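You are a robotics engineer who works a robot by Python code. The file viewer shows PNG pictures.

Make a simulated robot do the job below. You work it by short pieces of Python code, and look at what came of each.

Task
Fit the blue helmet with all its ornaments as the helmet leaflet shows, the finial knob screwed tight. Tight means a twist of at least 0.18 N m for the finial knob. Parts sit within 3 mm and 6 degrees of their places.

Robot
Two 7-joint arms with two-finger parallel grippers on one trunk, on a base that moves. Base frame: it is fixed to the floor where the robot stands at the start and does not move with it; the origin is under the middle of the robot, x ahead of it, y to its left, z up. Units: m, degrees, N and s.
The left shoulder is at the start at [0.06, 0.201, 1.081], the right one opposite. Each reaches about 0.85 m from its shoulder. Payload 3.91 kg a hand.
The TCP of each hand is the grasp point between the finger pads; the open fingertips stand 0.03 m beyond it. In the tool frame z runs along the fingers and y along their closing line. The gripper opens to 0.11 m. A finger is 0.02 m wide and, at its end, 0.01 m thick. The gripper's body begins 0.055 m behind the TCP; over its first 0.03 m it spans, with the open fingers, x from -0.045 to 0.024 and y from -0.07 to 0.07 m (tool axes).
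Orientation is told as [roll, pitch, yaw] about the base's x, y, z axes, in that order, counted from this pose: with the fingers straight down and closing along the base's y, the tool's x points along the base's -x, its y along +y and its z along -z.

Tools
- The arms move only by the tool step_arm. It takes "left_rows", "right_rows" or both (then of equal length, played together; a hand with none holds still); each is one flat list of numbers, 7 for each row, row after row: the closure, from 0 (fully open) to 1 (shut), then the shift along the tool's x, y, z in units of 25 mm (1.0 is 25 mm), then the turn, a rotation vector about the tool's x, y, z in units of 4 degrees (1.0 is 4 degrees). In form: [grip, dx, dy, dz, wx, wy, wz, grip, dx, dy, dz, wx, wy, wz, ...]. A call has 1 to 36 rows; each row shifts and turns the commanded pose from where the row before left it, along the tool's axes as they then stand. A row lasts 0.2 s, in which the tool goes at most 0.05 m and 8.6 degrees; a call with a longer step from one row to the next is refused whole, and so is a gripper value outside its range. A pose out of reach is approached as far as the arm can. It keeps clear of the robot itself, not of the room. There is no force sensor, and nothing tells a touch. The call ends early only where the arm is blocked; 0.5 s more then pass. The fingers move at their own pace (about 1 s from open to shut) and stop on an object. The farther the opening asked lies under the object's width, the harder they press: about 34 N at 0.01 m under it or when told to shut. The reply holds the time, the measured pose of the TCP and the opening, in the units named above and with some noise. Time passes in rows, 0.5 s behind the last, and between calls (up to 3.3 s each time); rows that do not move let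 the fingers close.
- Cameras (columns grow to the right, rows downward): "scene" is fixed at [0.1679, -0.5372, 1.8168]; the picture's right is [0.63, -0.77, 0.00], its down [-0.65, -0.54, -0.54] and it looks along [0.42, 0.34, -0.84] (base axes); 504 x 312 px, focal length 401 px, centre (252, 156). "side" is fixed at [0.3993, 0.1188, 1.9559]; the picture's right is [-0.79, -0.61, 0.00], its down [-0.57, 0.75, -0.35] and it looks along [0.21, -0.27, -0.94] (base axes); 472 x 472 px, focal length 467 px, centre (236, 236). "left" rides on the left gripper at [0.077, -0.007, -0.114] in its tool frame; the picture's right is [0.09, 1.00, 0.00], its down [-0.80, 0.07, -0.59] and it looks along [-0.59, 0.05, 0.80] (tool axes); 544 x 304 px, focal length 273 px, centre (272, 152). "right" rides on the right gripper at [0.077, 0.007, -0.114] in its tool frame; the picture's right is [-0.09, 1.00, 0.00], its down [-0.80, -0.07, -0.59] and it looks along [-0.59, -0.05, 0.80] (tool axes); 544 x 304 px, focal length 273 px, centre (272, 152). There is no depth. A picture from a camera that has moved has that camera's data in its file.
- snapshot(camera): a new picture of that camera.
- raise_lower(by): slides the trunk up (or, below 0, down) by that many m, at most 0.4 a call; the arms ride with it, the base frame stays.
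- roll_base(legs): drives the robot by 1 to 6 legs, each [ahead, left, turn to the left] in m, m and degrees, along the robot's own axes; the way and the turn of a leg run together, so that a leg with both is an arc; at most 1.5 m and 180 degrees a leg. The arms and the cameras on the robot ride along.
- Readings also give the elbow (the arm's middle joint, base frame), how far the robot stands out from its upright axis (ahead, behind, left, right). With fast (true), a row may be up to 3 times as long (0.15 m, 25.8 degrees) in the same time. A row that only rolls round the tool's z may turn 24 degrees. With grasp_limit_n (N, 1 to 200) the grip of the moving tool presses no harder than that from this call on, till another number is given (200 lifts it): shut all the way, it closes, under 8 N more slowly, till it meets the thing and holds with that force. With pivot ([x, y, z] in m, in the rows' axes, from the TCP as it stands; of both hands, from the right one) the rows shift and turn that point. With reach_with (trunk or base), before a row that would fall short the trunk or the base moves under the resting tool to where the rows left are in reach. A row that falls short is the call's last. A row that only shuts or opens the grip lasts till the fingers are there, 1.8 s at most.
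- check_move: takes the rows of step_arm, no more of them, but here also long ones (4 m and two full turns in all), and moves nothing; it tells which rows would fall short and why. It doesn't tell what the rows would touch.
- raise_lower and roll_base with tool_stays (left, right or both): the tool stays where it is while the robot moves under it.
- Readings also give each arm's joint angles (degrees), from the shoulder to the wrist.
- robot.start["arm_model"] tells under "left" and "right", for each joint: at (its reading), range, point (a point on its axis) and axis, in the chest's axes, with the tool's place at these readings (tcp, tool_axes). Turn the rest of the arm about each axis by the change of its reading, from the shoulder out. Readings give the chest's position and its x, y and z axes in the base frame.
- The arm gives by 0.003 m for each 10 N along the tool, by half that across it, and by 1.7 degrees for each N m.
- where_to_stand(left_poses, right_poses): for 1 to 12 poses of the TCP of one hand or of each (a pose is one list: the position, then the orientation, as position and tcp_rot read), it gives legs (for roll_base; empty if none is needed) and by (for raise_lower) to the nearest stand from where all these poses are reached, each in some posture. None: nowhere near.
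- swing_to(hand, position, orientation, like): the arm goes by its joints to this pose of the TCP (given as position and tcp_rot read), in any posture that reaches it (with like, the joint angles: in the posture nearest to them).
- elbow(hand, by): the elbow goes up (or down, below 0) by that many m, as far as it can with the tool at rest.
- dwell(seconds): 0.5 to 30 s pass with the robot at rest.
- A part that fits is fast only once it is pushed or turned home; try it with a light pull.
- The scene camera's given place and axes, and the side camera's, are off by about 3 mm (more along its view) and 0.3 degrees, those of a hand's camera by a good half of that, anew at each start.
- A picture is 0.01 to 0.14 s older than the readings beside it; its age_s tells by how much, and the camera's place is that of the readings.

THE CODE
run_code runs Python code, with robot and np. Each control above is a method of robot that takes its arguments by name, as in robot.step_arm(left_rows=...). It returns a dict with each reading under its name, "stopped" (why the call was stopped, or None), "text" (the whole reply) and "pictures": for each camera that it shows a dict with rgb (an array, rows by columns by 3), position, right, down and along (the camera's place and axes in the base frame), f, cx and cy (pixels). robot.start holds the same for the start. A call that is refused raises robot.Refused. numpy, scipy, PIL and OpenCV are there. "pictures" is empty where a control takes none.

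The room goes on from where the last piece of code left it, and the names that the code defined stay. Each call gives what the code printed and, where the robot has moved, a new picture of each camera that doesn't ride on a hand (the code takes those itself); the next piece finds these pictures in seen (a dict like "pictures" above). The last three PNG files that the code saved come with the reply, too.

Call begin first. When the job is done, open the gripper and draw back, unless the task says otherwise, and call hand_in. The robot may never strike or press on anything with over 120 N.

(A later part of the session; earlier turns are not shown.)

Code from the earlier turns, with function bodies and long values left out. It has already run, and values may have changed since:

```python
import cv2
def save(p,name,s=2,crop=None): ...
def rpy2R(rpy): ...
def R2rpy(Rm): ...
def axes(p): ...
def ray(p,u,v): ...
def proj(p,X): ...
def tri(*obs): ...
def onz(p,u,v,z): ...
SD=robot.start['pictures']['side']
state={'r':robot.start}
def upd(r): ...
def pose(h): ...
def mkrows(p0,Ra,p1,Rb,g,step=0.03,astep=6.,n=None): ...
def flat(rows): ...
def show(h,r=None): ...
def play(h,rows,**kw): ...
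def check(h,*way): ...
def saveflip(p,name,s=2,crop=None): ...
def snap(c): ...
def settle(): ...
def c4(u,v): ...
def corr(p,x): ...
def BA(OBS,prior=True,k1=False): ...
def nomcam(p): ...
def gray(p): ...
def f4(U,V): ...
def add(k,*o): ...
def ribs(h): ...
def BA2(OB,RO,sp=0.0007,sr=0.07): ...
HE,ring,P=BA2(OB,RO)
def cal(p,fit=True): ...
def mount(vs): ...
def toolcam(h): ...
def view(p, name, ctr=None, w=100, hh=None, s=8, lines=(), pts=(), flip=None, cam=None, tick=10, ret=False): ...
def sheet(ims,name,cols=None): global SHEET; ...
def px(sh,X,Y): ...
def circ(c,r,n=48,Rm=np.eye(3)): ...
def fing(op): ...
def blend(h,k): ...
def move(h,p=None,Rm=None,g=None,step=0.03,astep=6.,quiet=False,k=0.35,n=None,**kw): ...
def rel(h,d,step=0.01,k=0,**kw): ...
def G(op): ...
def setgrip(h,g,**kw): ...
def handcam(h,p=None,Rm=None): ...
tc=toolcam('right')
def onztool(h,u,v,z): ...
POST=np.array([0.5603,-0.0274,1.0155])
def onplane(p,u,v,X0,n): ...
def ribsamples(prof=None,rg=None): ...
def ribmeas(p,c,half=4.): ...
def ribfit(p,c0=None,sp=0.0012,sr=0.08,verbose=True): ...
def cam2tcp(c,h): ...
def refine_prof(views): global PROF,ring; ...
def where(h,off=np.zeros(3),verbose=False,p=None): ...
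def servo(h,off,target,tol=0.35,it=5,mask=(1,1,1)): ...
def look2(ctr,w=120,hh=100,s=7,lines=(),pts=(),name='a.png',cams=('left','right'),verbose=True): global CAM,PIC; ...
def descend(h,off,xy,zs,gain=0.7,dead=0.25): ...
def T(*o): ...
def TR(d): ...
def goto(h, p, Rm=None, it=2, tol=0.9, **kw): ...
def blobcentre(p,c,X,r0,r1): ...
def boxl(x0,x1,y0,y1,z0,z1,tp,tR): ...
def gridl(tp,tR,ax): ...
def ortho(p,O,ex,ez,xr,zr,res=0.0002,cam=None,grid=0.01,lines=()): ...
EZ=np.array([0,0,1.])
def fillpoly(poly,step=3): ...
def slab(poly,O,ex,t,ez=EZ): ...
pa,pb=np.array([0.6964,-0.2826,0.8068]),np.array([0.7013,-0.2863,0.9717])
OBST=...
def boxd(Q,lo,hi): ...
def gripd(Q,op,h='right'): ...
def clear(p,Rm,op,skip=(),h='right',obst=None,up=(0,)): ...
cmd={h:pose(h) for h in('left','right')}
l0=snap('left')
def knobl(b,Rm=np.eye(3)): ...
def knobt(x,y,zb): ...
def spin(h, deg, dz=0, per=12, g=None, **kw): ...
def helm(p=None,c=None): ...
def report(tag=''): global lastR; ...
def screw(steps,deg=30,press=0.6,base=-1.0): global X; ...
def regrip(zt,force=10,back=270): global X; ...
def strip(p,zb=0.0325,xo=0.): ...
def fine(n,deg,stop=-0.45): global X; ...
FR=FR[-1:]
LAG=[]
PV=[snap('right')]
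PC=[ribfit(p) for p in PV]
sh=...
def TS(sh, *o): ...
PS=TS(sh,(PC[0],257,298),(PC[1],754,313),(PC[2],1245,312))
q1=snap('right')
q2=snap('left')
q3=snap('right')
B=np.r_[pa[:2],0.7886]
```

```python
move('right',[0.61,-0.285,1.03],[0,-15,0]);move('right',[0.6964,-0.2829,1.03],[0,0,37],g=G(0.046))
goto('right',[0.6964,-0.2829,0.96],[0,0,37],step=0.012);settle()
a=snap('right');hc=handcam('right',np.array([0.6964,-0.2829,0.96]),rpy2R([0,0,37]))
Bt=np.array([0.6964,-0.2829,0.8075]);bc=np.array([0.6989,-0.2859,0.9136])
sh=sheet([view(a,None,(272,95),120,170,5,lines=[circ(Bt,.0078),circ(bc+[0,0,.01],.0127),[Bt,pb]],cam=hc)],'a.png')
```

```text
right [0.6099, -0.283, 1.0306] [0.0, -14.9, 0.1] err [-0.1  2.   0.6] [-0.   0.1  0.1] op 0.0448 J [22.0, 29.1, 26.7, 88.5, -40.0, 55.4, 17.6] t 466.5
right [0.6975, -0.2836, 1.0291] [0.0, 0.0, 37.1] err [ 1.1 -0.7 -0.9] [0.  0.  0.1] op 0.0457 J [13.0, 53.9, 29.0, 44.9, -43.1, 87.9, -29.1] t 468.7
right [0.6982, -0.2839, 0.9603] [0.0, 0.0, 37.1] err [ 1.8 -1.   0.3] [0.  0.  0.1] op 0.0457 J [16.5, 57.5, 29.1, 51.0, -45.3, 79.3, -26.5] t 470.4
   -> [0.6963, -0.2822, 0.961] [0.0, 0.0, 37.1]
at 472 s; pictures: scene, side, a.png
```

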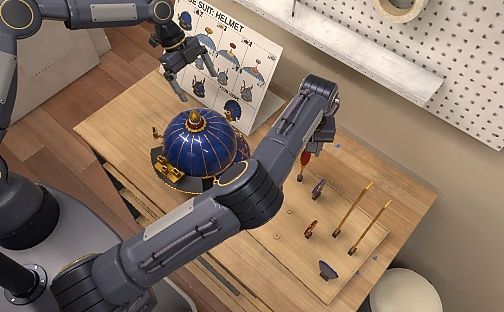

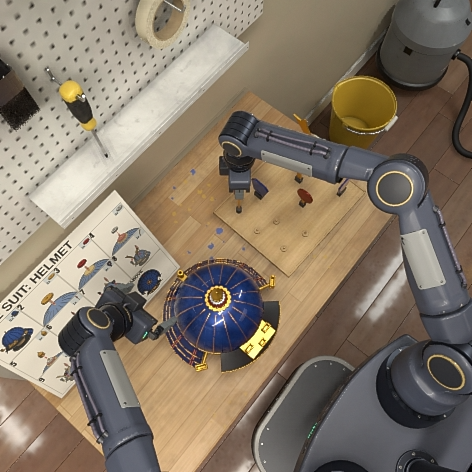

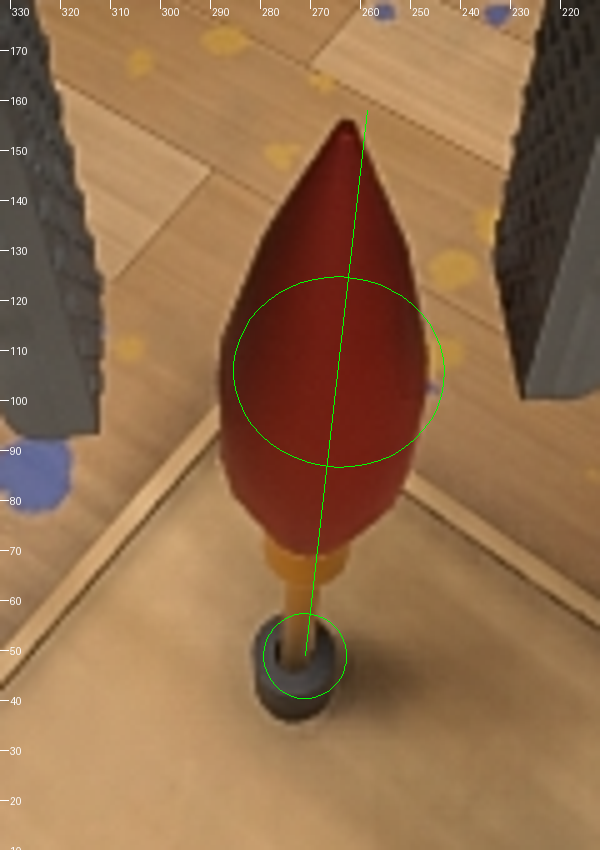

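```python
rel('right',[-1.2,1.6,-33.5],step=0.008);settle();a0=snap('right')
zt=pose('right')[0][2]-0.7886;print('tip z in tool',zt)
setgrip('right',1,grasp_limit_n=25);settle();a1=snap('right')
rel('right',[0,0,40],step=0.005);settle();a2=snap('right')
sh=sheet([view(a,None,(272,110),80,150,6,lines=[[[0,0,-.045],[0,0,zt]],circ([0,0,zt],.0027),circ([0,0,zt-.019],.0078)],cam=tc) for a in(a0,a1,a2)],'a.png')
```

```text
right [0.6948, -0.283, 0.9254] [0.0, 0.0, 37.1] err [ 0.2 -1.5 -0.3] [0.  0.  0.1] op 0.0457 J [17.6, 59.2, 27.9, 54.0, -45.8, 74.7, -25.3] t 473.2
tip z in tool 0.13670000000000004
right opening 0.0247 [0.6944, -0.2831, 0.9254] [0.2, 0.1, 37.2] None
right [0.695, -0.2815, 0.9649] [0.2, 0.1, 37.2] err [ 0.4  0.  -0.8] [0.1 0.2 0.2] op 0.0247 J [16.1, 56.5, 28.3, 51.9, -44.2, 79.3, -26.4] t 477.4
at 478 s; pictures: scene, side, a.png
```

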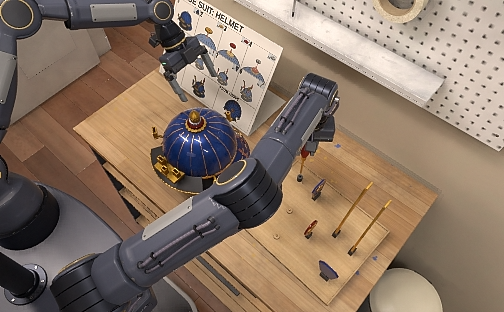

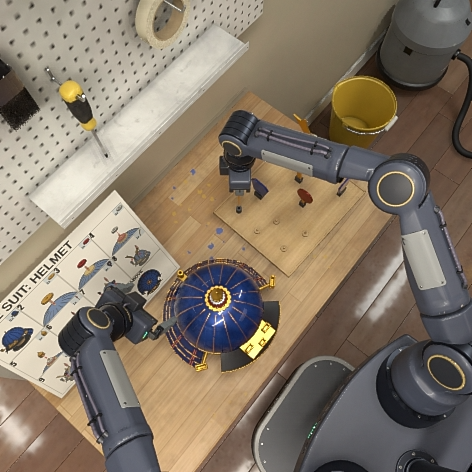

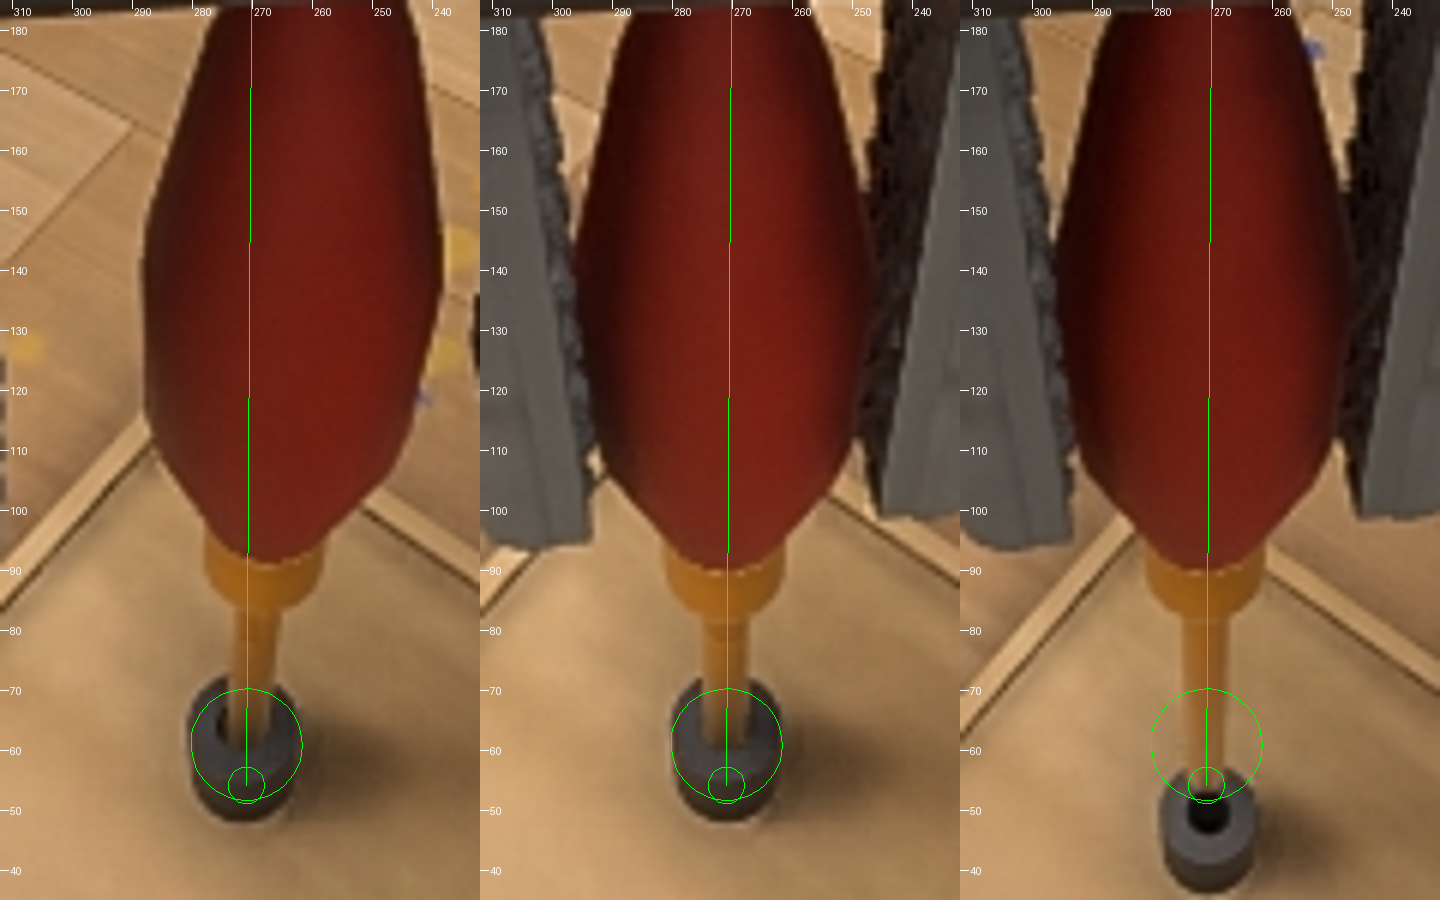

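```python
tip=np.array([-0.002,0.0003,0.136])
move('right',[0.688,-0.275,1.085],[0,0,25],step=0.015)
move('right',[0.685,-0.12,1.085],[0,0,0],step=0.02)
Rm=rpy2R([0,0,0]);move('right',PS+[0,0,.015]-Rm@tip,[0,0,0],step=0.015);settle()
X,tR,c,p=where('right',tip,verbose=True);print(X-PS,R2rpy(tR))
def plumel(X,tR): return [circ(X,.0027),([X,X-tR[:,2]*.07],(255,0,255)),(circ(PS,.0031),(0,255,255)),(circ(PS,.0065),(0,255,255))]
sh=look2(PS+[0,0,.015],60,80,11,plumel(X,tR))
```

```text
right [0.689, -0.2751, 1.0839] [0.2, 0.2, 25.2] err [ 1.  -0.1 -1.1] [0.1 0.3 0.2] op 0.0247 J [9.8, 50.6, 28.6, 41.7, -41.5, 94.2, -17.4] t 480.0
right [0.6866, -0.1204, 1.0859] [-0.1, -0.1, 0.2] err [ 1.6 -0.4  0.9] [-0.1 -0.1  0.2] op 0.0247 J [-5.9, 55.1, 25.8, 42.4, -39.6, 93.4, 22.9] t 482.6
right [0.6734, -0.0313, 1.0719] [-0.2, -0.1, 0.1] err [-0.8  1.2 -2.1] [-0.2 -0.1  0.1] op 0.0247 J [-14.2, 59.5, 24.7, 41.7, -38.8, 92.1, 31.2] t 484.2
few ribs 4
[-0.0014 -0.0006  0.0142] [-0.0779 -0.1224  0.1827]
left ribs 80 rms 0.25 shift mm [ 1.6 -0.2  0.7] rot [ 0.02  0.   -0.02]
few ribs 4
at 485 s; pictures: scene, side, a.png
```

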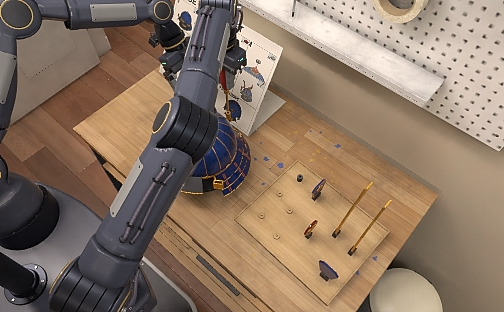

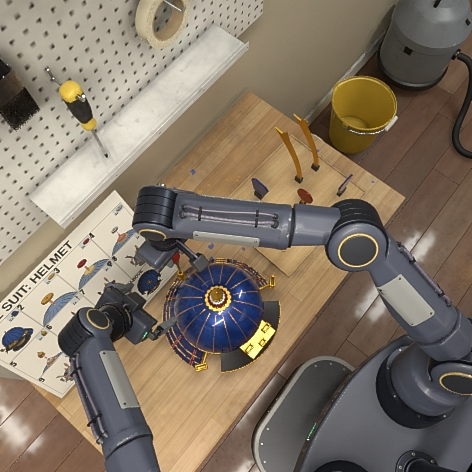

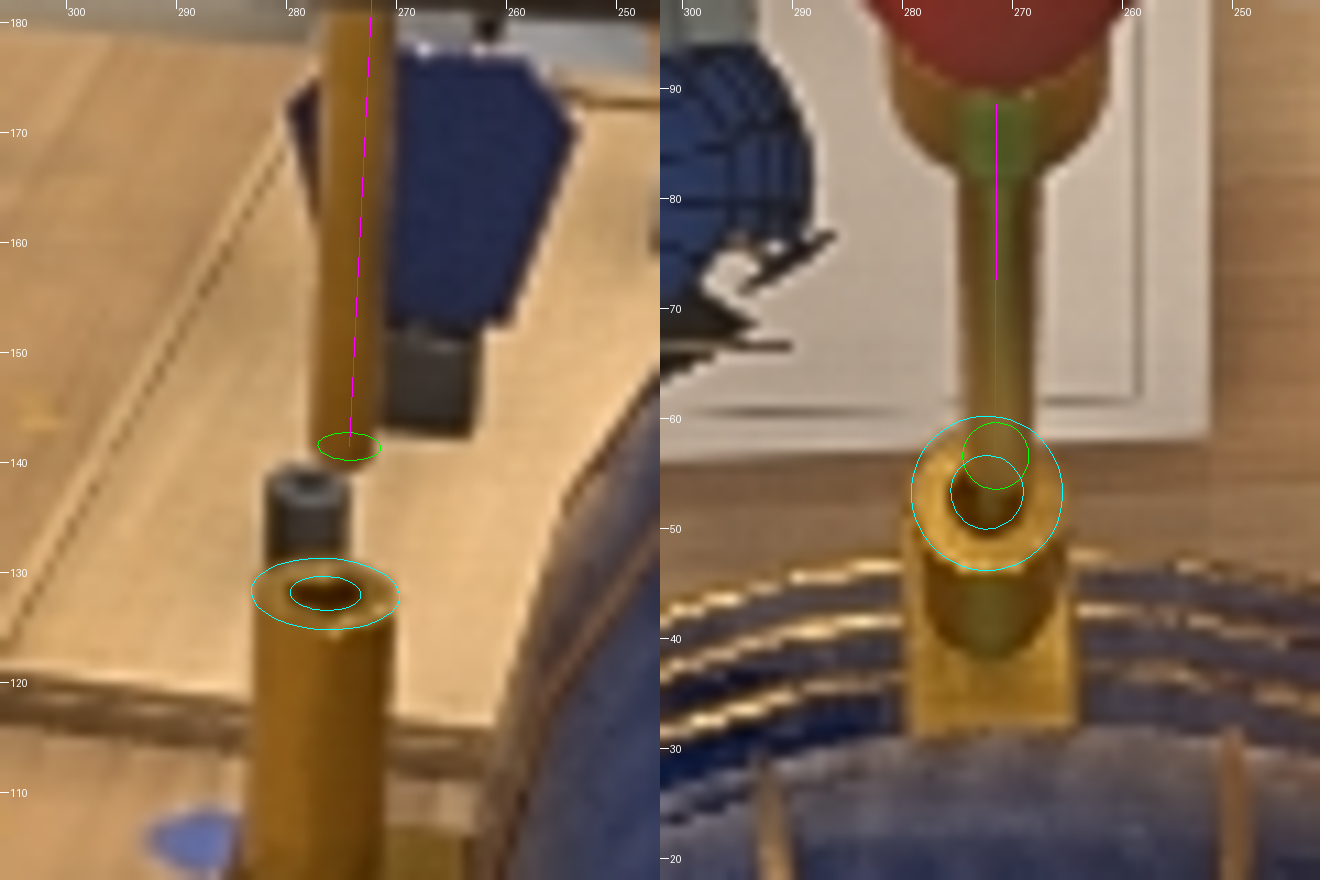

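```python
CLp=CAM['left']
def look3(ctr,w,hh,s,lines=(),name='a.png',cl=None,cr=None):
    global PIC,CAM
    PIC={h:snap(h) for h in('left','right')};CAM={'left':cl or CLp,'right':cr or cal(PIC['right'])}
    return sheet([view(PIC[h],None,ctr,w,hh,s,lines=lines,cam=CAM[h]) for h in('left','right')],name)
def sockl(): return [([PS+[0,0,.05],PS-[0,0,.02]],(255,0,255))]+[([PS+[d,0,.05],PS+[d,0,0]],(0,255,0)) for d in(-.003,.003)]+[(circ(PS,.0065),(0,255,255))]
rel('right',[1.2,1.0,-9]);settle()
sh=look3(PS+[0,0,.008],44,56,15,sockl())
```

```text
right [0.6737, -0.0306, 1.0637] [-0.1, -0.1, 0.2] err [-1.4  0.5 -0.6] [-0.  -0.1  0.2] op 0.0247 J [-13.9, 59.9, 24.6, 42.4, -38.8, 91.0, 31.4] t 485.3
at 486 s; pictures: scene, side, a.png
```

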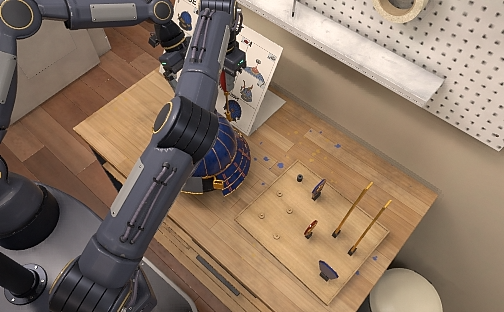

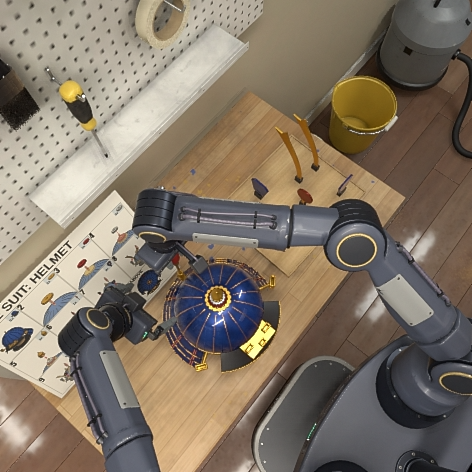

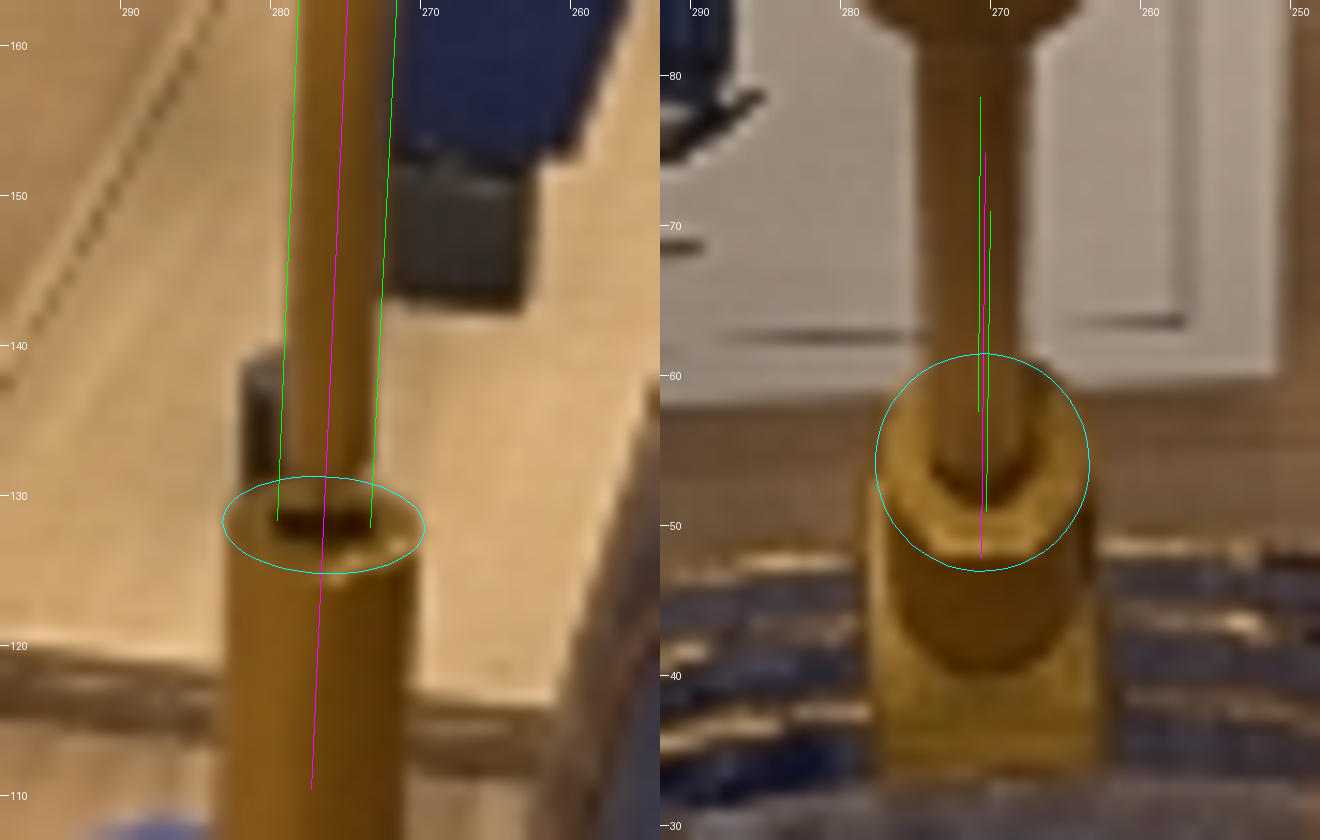

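```python
rel('right',[0,-0.6,-2]);rel('right',[0,0,-5],step=0.003);settle()
sh=look3(PS+[0,0,.008],44,56,15,sockl())
```

```text
right [0.6752, -0.0303, 1.0616] [-0.1, -0.1, 0.2] err [ 0.1  1.4 -0.7] [-0.  -0.1  0.2] op 0.0247 J [-13.9, 60.1, 24.5, 42.5, -38.8, 90.8, 31.4] t 486.3
right [0.6746, -0.0314, 1.0555] [-0.1, 0.0, 0.1] err [-0.5  0.3 -1.8] [-0.   0.   0.1] op 0.0247 J [-13.5, 60.3, 24.4, 42.9, -38.8, 90.2, 31.4] t 487.0
at 488 s; pictures: scene, side, a.png
```

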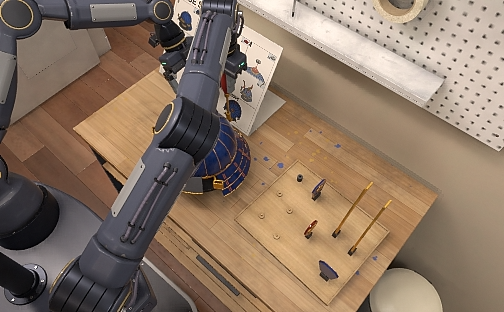

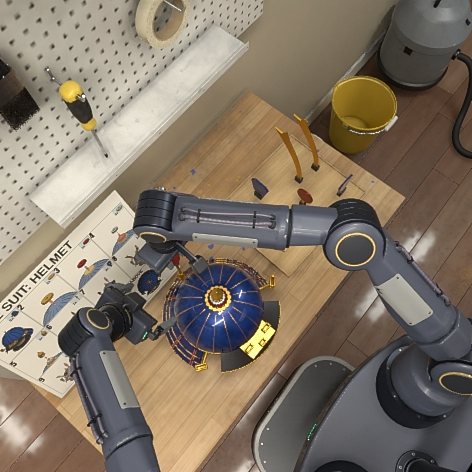

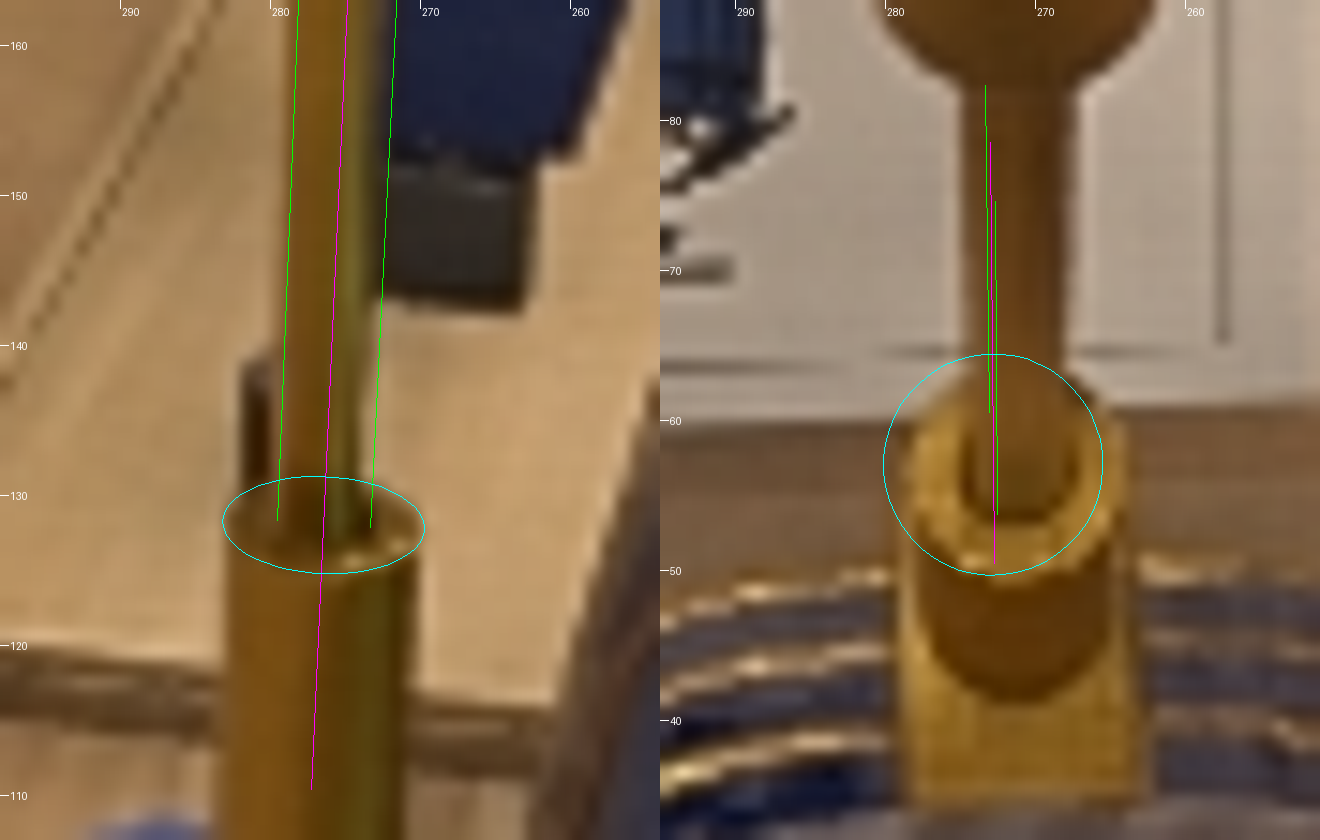

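```python
def push(h,steps,maxdef=3.5,lat=(0,0)):
    out=[]
    for i,d in enumerate(steps):
        rel(h,[lat[0]*(i==0),lat[1]*(i==0),-d],step=0.003,quiet=True)
        e=(pose(h)[0]-cmd[h][0])*1e3;out.append(e);print('  z',pose(h)[0][2],'cmd',round(cmd[h][0][2],4),'err',e.round(1),state['r'][h+'_tcp_rot'],state['r'][h+'_opening'])
        if e[2]>maxdef: break
push('right',[4,4,4,3,3,2,2,2,2,2],maxdef=2.0,lat=(-0.3,0))
settle();sh=look3(PS+[0,0,.02],70,90,9,sockl())
```

```text
z 1.0519 cmd 1.0533 err [-0.   0.2 -1.4] [0.1, -0.1, 0.2] 0.0247
  z 1.0488 cmd 1.0493 err [-0.  -1.3 -0.5] [0.4, 0.1, 0.2] 0.0247
  z 1.0454 cmd 1.0453 err [ 0.2 -1.   0.1] [0.2, 0.1, 0.2] 0.0247
  z 1.0408 cmd 1.0423 err [-0.3 -0.8 -1.5] [0.2, 0.0, 0.2] 0.0247
  z 1.0393 cmd 1.0393 err [-0.7 -0.9  0. ] [0.2, 0.1, 0.2] 0.0247
  z 1.0377 cmd 1.0373 err [-0.4 -1.2  0.4] [0.1, 0.1, 0.2] 0.0247
  z 1.0363 cmd 1.0353 err [-0.6 -0.6  1. ] [0.2, 0.0, 0.2] 0.0247
  z 1.0338 cmd 1.0333 err [-0.9 -1.2  0.5] [0.0, -0.1, 0.2] 0.0247
  z 1.0311 cmd 1.0313 err [-1.3 -0.3 -0.2] [0.1, -0.2, 0.2] 0.0247
  z 1.0311 cmd 1.0293 err [-1.1 -0.2  1.8] [0.0, -0.1, 0.2] 0.0247
at 494 s; pictures: scene, side, a.png
```

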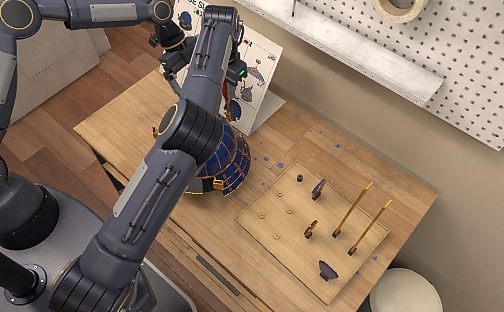

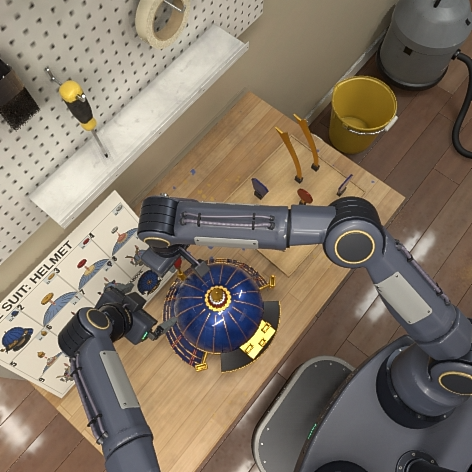

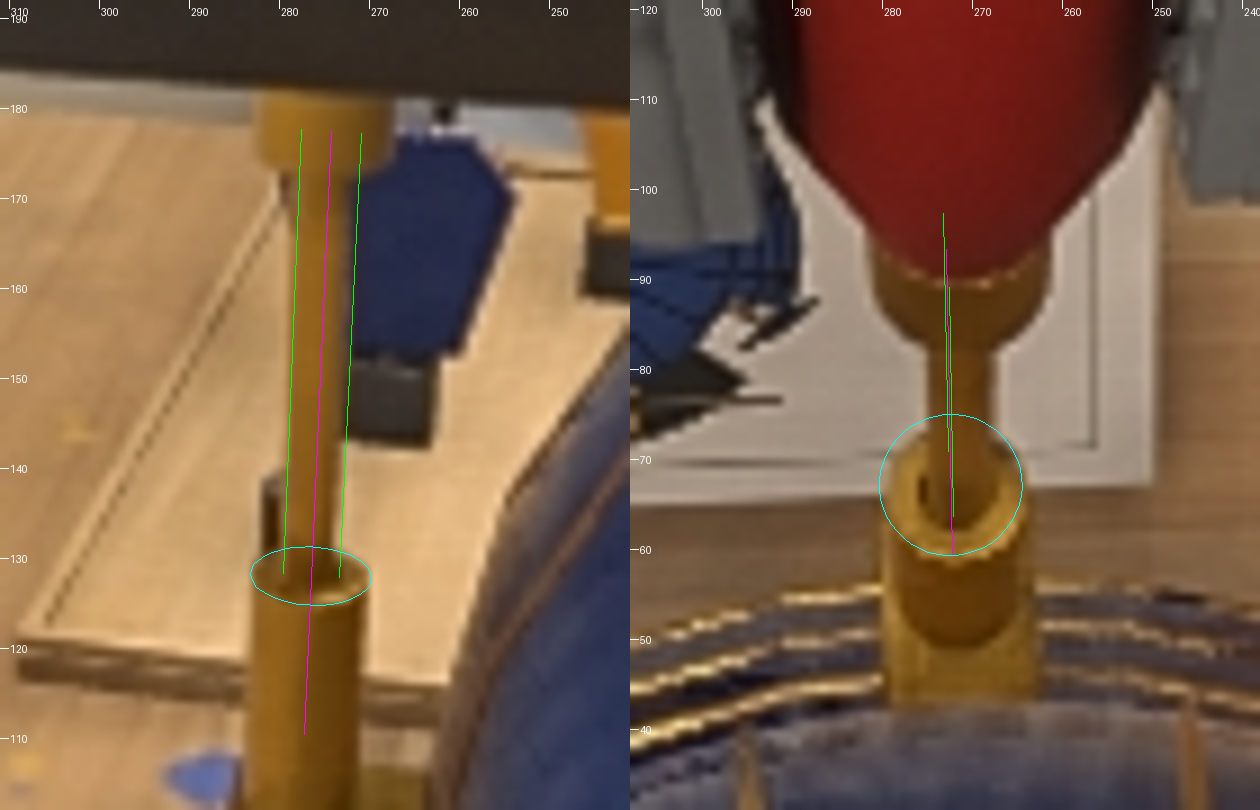

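```python
def shift(p0,p1,ctr,w,hh):
    x0,y0=int(ctr[0]-w/2),int(ctr[1]-hh/2);m=8
    f=lambda p:np.asarray(p['rgb']).astype('f4')
    Tm=f(p0)[y0:y0+hh,x0:x0+w];S=f(p1)[y0-m:y0+hh+m,x0-m:x0+w+m]
    Tm=cv2.resize(Tm,None,fx=6,fy=6,interpolation=cv2.INTER_CUBIC);S=cv2.resize(S,None,fx=6,fy=6,interpolation=cv2.INTER_CUBIC)
    r=cv2.matchTemplate(S,Tm,cv2.TM_CCOEFF_NORMED);j,i=np.unravel_index(r.argmax(),r.shape)
    return np.array([i/6-m,j/6-m,r.max()]).round(2)
ref=PIC['left']
def pushtrack(h,steps,ctr,w,hh,ref,cam='left'):
    for d in steps:
        rel(h,[0,0,-d],step=0.002,quiet=True);e=(pose(h)[0]-cmd[h][0])*1e3
        print('  step',d,'z',pose(h)[0][2],'err',e.round(1),'op',state['r'][h+'_opening'],'img',shift(ref,snap(cam),ctr,w,hh))
pushtrack('right',[1,1,1],(271,173),10,8,ref)
```

```text
step 1 z 1.031 err [-1.4 -0.3  2.7] op 0.0247 img [0. 0. 1.]
  step 1 z 1.031 err [-1.3 -0.3  3.7] op 0.0247 img [ 0.   -0.17  1.  ]
  step 1 z 1.031 err [-1.2 -0.1  4.7] op 0.0247 img [ 0.17 -0.17  0.99]
at 495 s; pictures: scene, side
```

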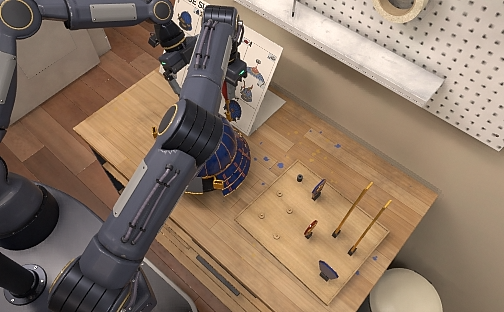

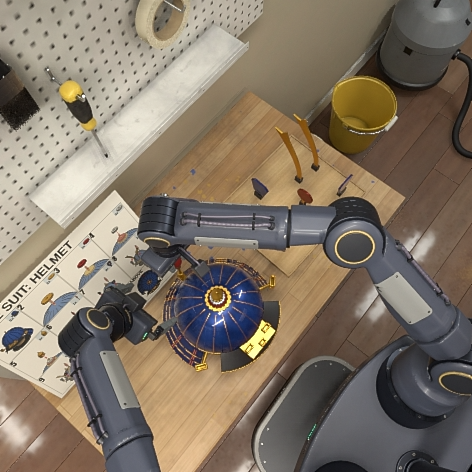

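```python
pushtrack('right',[-2.5,-2.5,-0.8,-0.8,-0.8],(271,173),10,8,ref)
```

```text
step -2.5 z 1.031 err [-1.1  0.1  2.2] op 0.0247 img [0.   0.   0.99]
  step -2.5 z 1.0311 err [-1.2 -0.2 -0.2] op 0.0247 img [ 0.   -0.17  0.99]
  step -0.8 z 1.0311 err [-1.2 -0.2 -1. ] op 0.0247 img [ 0.17 -0.5   0.98]
  step -0.8 z 1.0311 err [-0.9 -0.2 -1.8] op 0.0247 img [ 0.   -0.17  1.  ]
  step -0.8 z 1.0311 err [-1.  -0.1 -2.6] op 0.0247 img [ 0.   -0.17  1.  ]
at 497 s; pictures: scene, side
```

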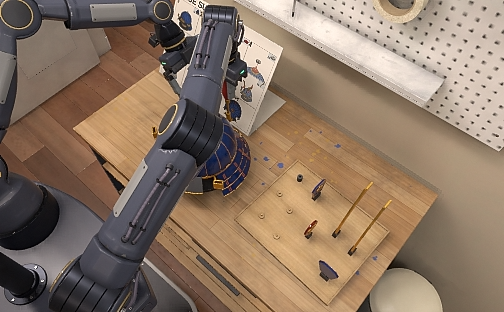

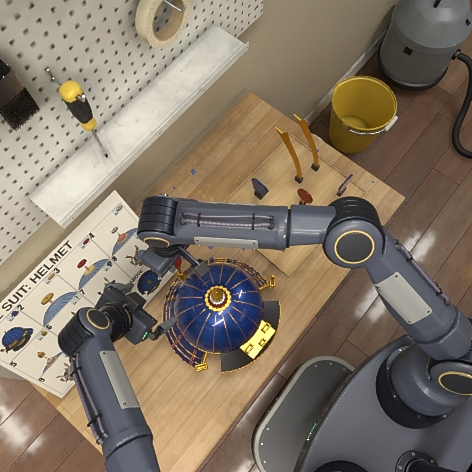

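```python
pushtrack('right',[-1.0,3.5,3.5,-3.8],(271,173),10,8,ref)
setgrip('right',G(0.05));settle()
print(shift(ref,snap('left'),(271,173),10,8))
rel('right',[0,0,60],step=0.012,k=.3);settle()
sh=look3(PS+[0,0,.02],70,90,9,sockl())
```

```text
step -1.0 z 1.0339 err [-1.8 -1.  -0.8] op 0.0247 img [-0.17  0.67  0.96]
  step 3.5 z 1.0332 err [-0.2 -2.1  2. ] op 0.0247 img [ 0.   -0.17  1.  ]
  step 3.5 z 1.0331 err [-0.2 -1.9  5.4] op 0.0247 img [ 0.17 -0.33  0.99]
  step -3.8 z 1.032 err [-1.4 -0.4  0.5] op 0.0247 img [-0.17 -0.17  0.99]
right opening 0.0498 [0.6738, -0.0315, 1.0308] [-0.3, 0.0, 0.1] None
[ 0.17 -1.33  0.99]
right [0.6739, -0.0343, 1.0908] [-0.2, -0.1, 0.2] err [-0.9 -2.6 -0.7] [-0.1 -0.1  0.2] op 0.0498 J [-14.9, 59.6, 25.8, 38.1, -39.6, 95.4, 30.1] t 502.7
at 503 s; pictures: scene, side, a.png
```

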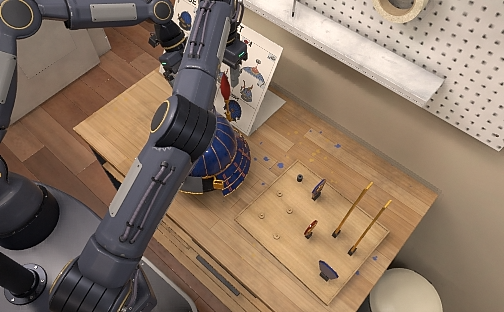

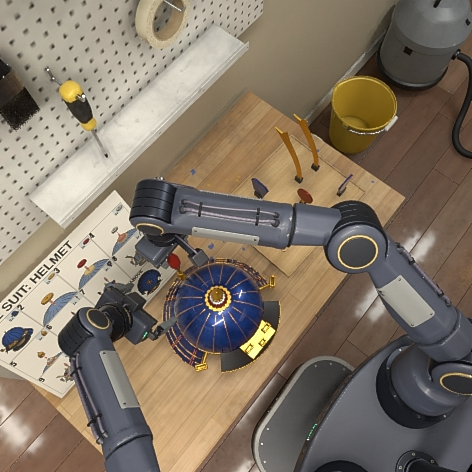

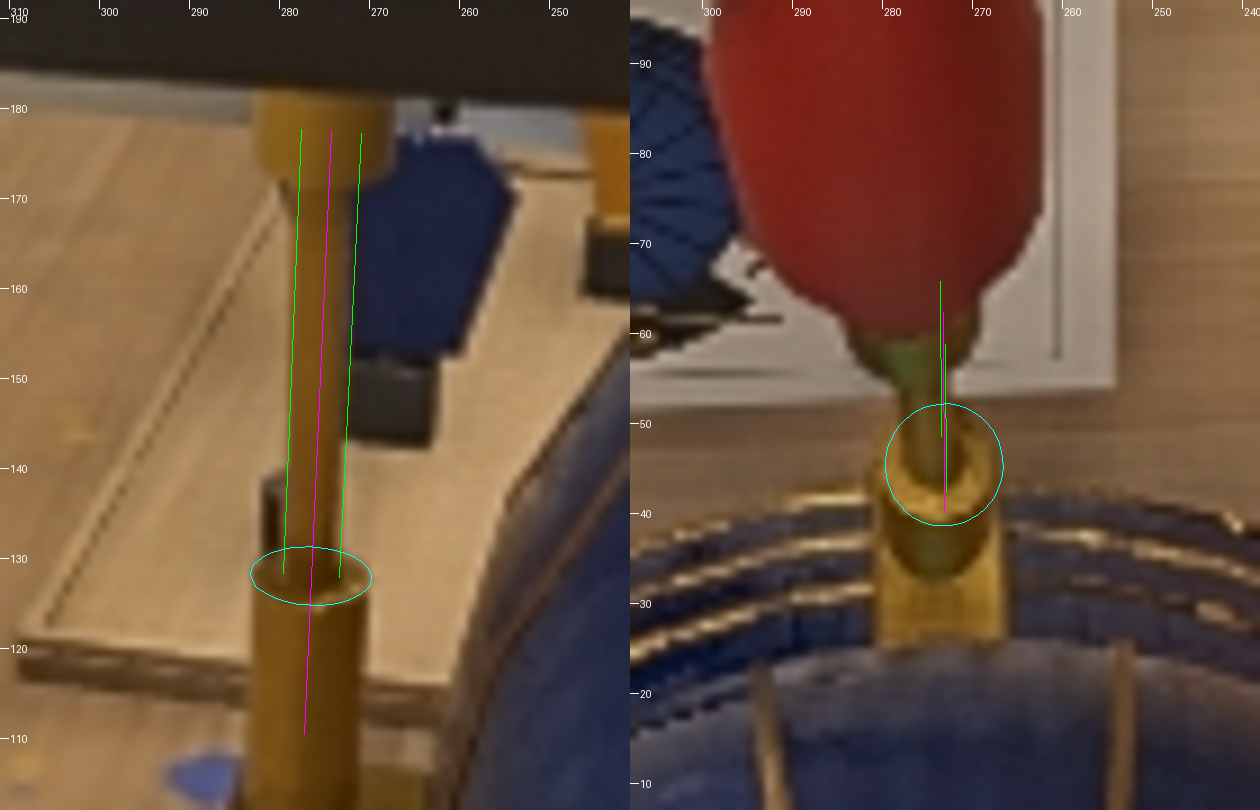

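```python
rel('right',[0,0,10],quiet=True)
move('right',[0.675,-0.12,1.095],[0,0,0],step=0.015)
move('right',[0.66,-0.19,1.06],[0,-10,45]);move('right',[0.68,-0.15,0.97],[0,-45,90]);settle()
q1=snap('right');c1=ribfit(q1)
move('left',[0.675,0.09,0.98],[0,-45,-90]);settle();q2=snap('left');c2=ribfit(q2)
sheet([ortho(q1,PS,[1,0,0],EZ,(-.03,.03),(-.05,.09),.00015,cam=c1,grid=.005),ortho(q2,PS,[-1,0,0],EZ,(-.03,.03),(-.05,.09),.00015,cam=c2,grid=.005)],'a.png')
```

```text
!!! off target [1.6 5.5 5.6] None
right [0.6766, -0.1145, 1.1006] [1.4, -0.5, -0.2] err [1.6 5.5 5.6] [ 1.4 -0.5 -0.2] op 0.051 J [-6.0, 52.3, 25.5, 45.0, -37.2, 92.7, 24.0] t 505.8
!!! off target [-2.2 -6.4 -5.4] None
right [0.6578, -0.1964, 1.0546] [-0.7, -9.1, 45.3] err [-2.2 -6.4 -5.4] [-1.1  0.1  0.2] op 0.0503 J [13.8, 43.2, 35.8, 67.3, -40.4, 75.3, -22.6] t 507.7
right [0.6783, -0.1515, 0.9706] [0.4, -45.0, 89.5] err [-1.7 -1.5  0.6] [ 0.   0.3 -0.2] op 0.0503 J [31.7, 66.7, 58.3, 59.3, -28.0, 71.8, -79.8] t 510.2
few ribs 7
left [0.6743, 0.0915, 0.9793] [0.1, -45.0, -90.1] err [-0.7  1.5 -0.7] [-0.  -0.1 -0. ] op 0.1103 J [15.3, 56.6, 27.1, 63.5, 2.9, 62.7, -91.0] t 512.3
few ribs 7
at 513 s; pictures: scene, side, a.png
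```

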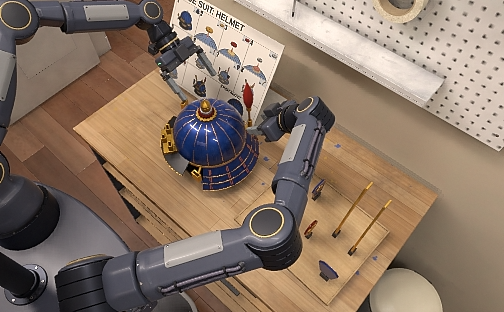

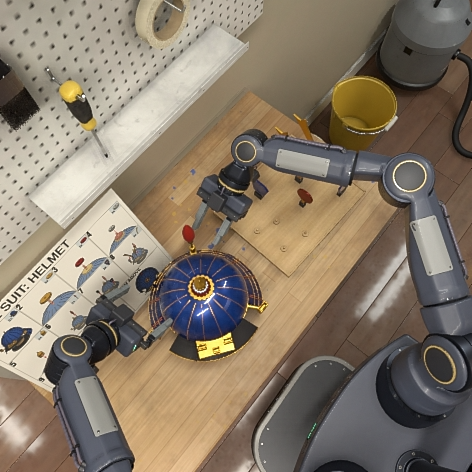

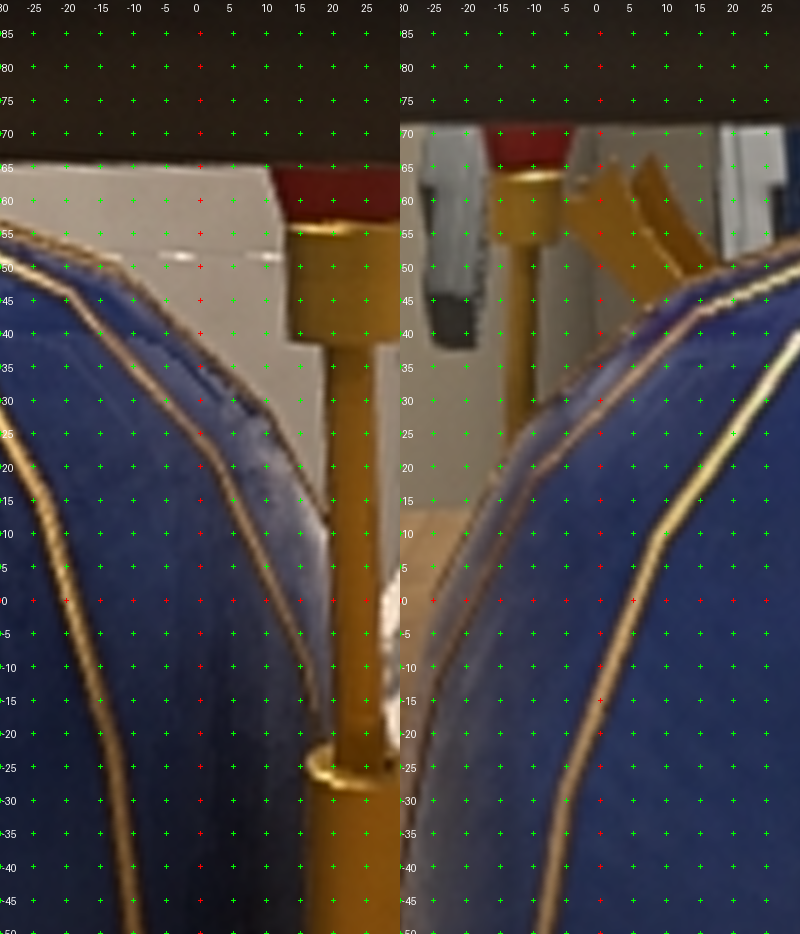

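```python
sd=snap('side');sc=snap('scene')
sheet([view(SD,None,(200,300),200,200,4),view(sd,None,(200,300),200,200,4)],'a.png')
view(sc,'b.png',(215,130),220,180,6)
sheet([view(q1,None,(272,95),544,190,3),view(q2,None,(272,95),544,190,3)],'c.png',1)
print(T((sd,201.5,284),(sc,205.5,101)))
```

```text
(array([ 0.6015, -0.0259,  1.0342]), 1.9)
at 513 s; pictures: a.png, b.png, c.png
```

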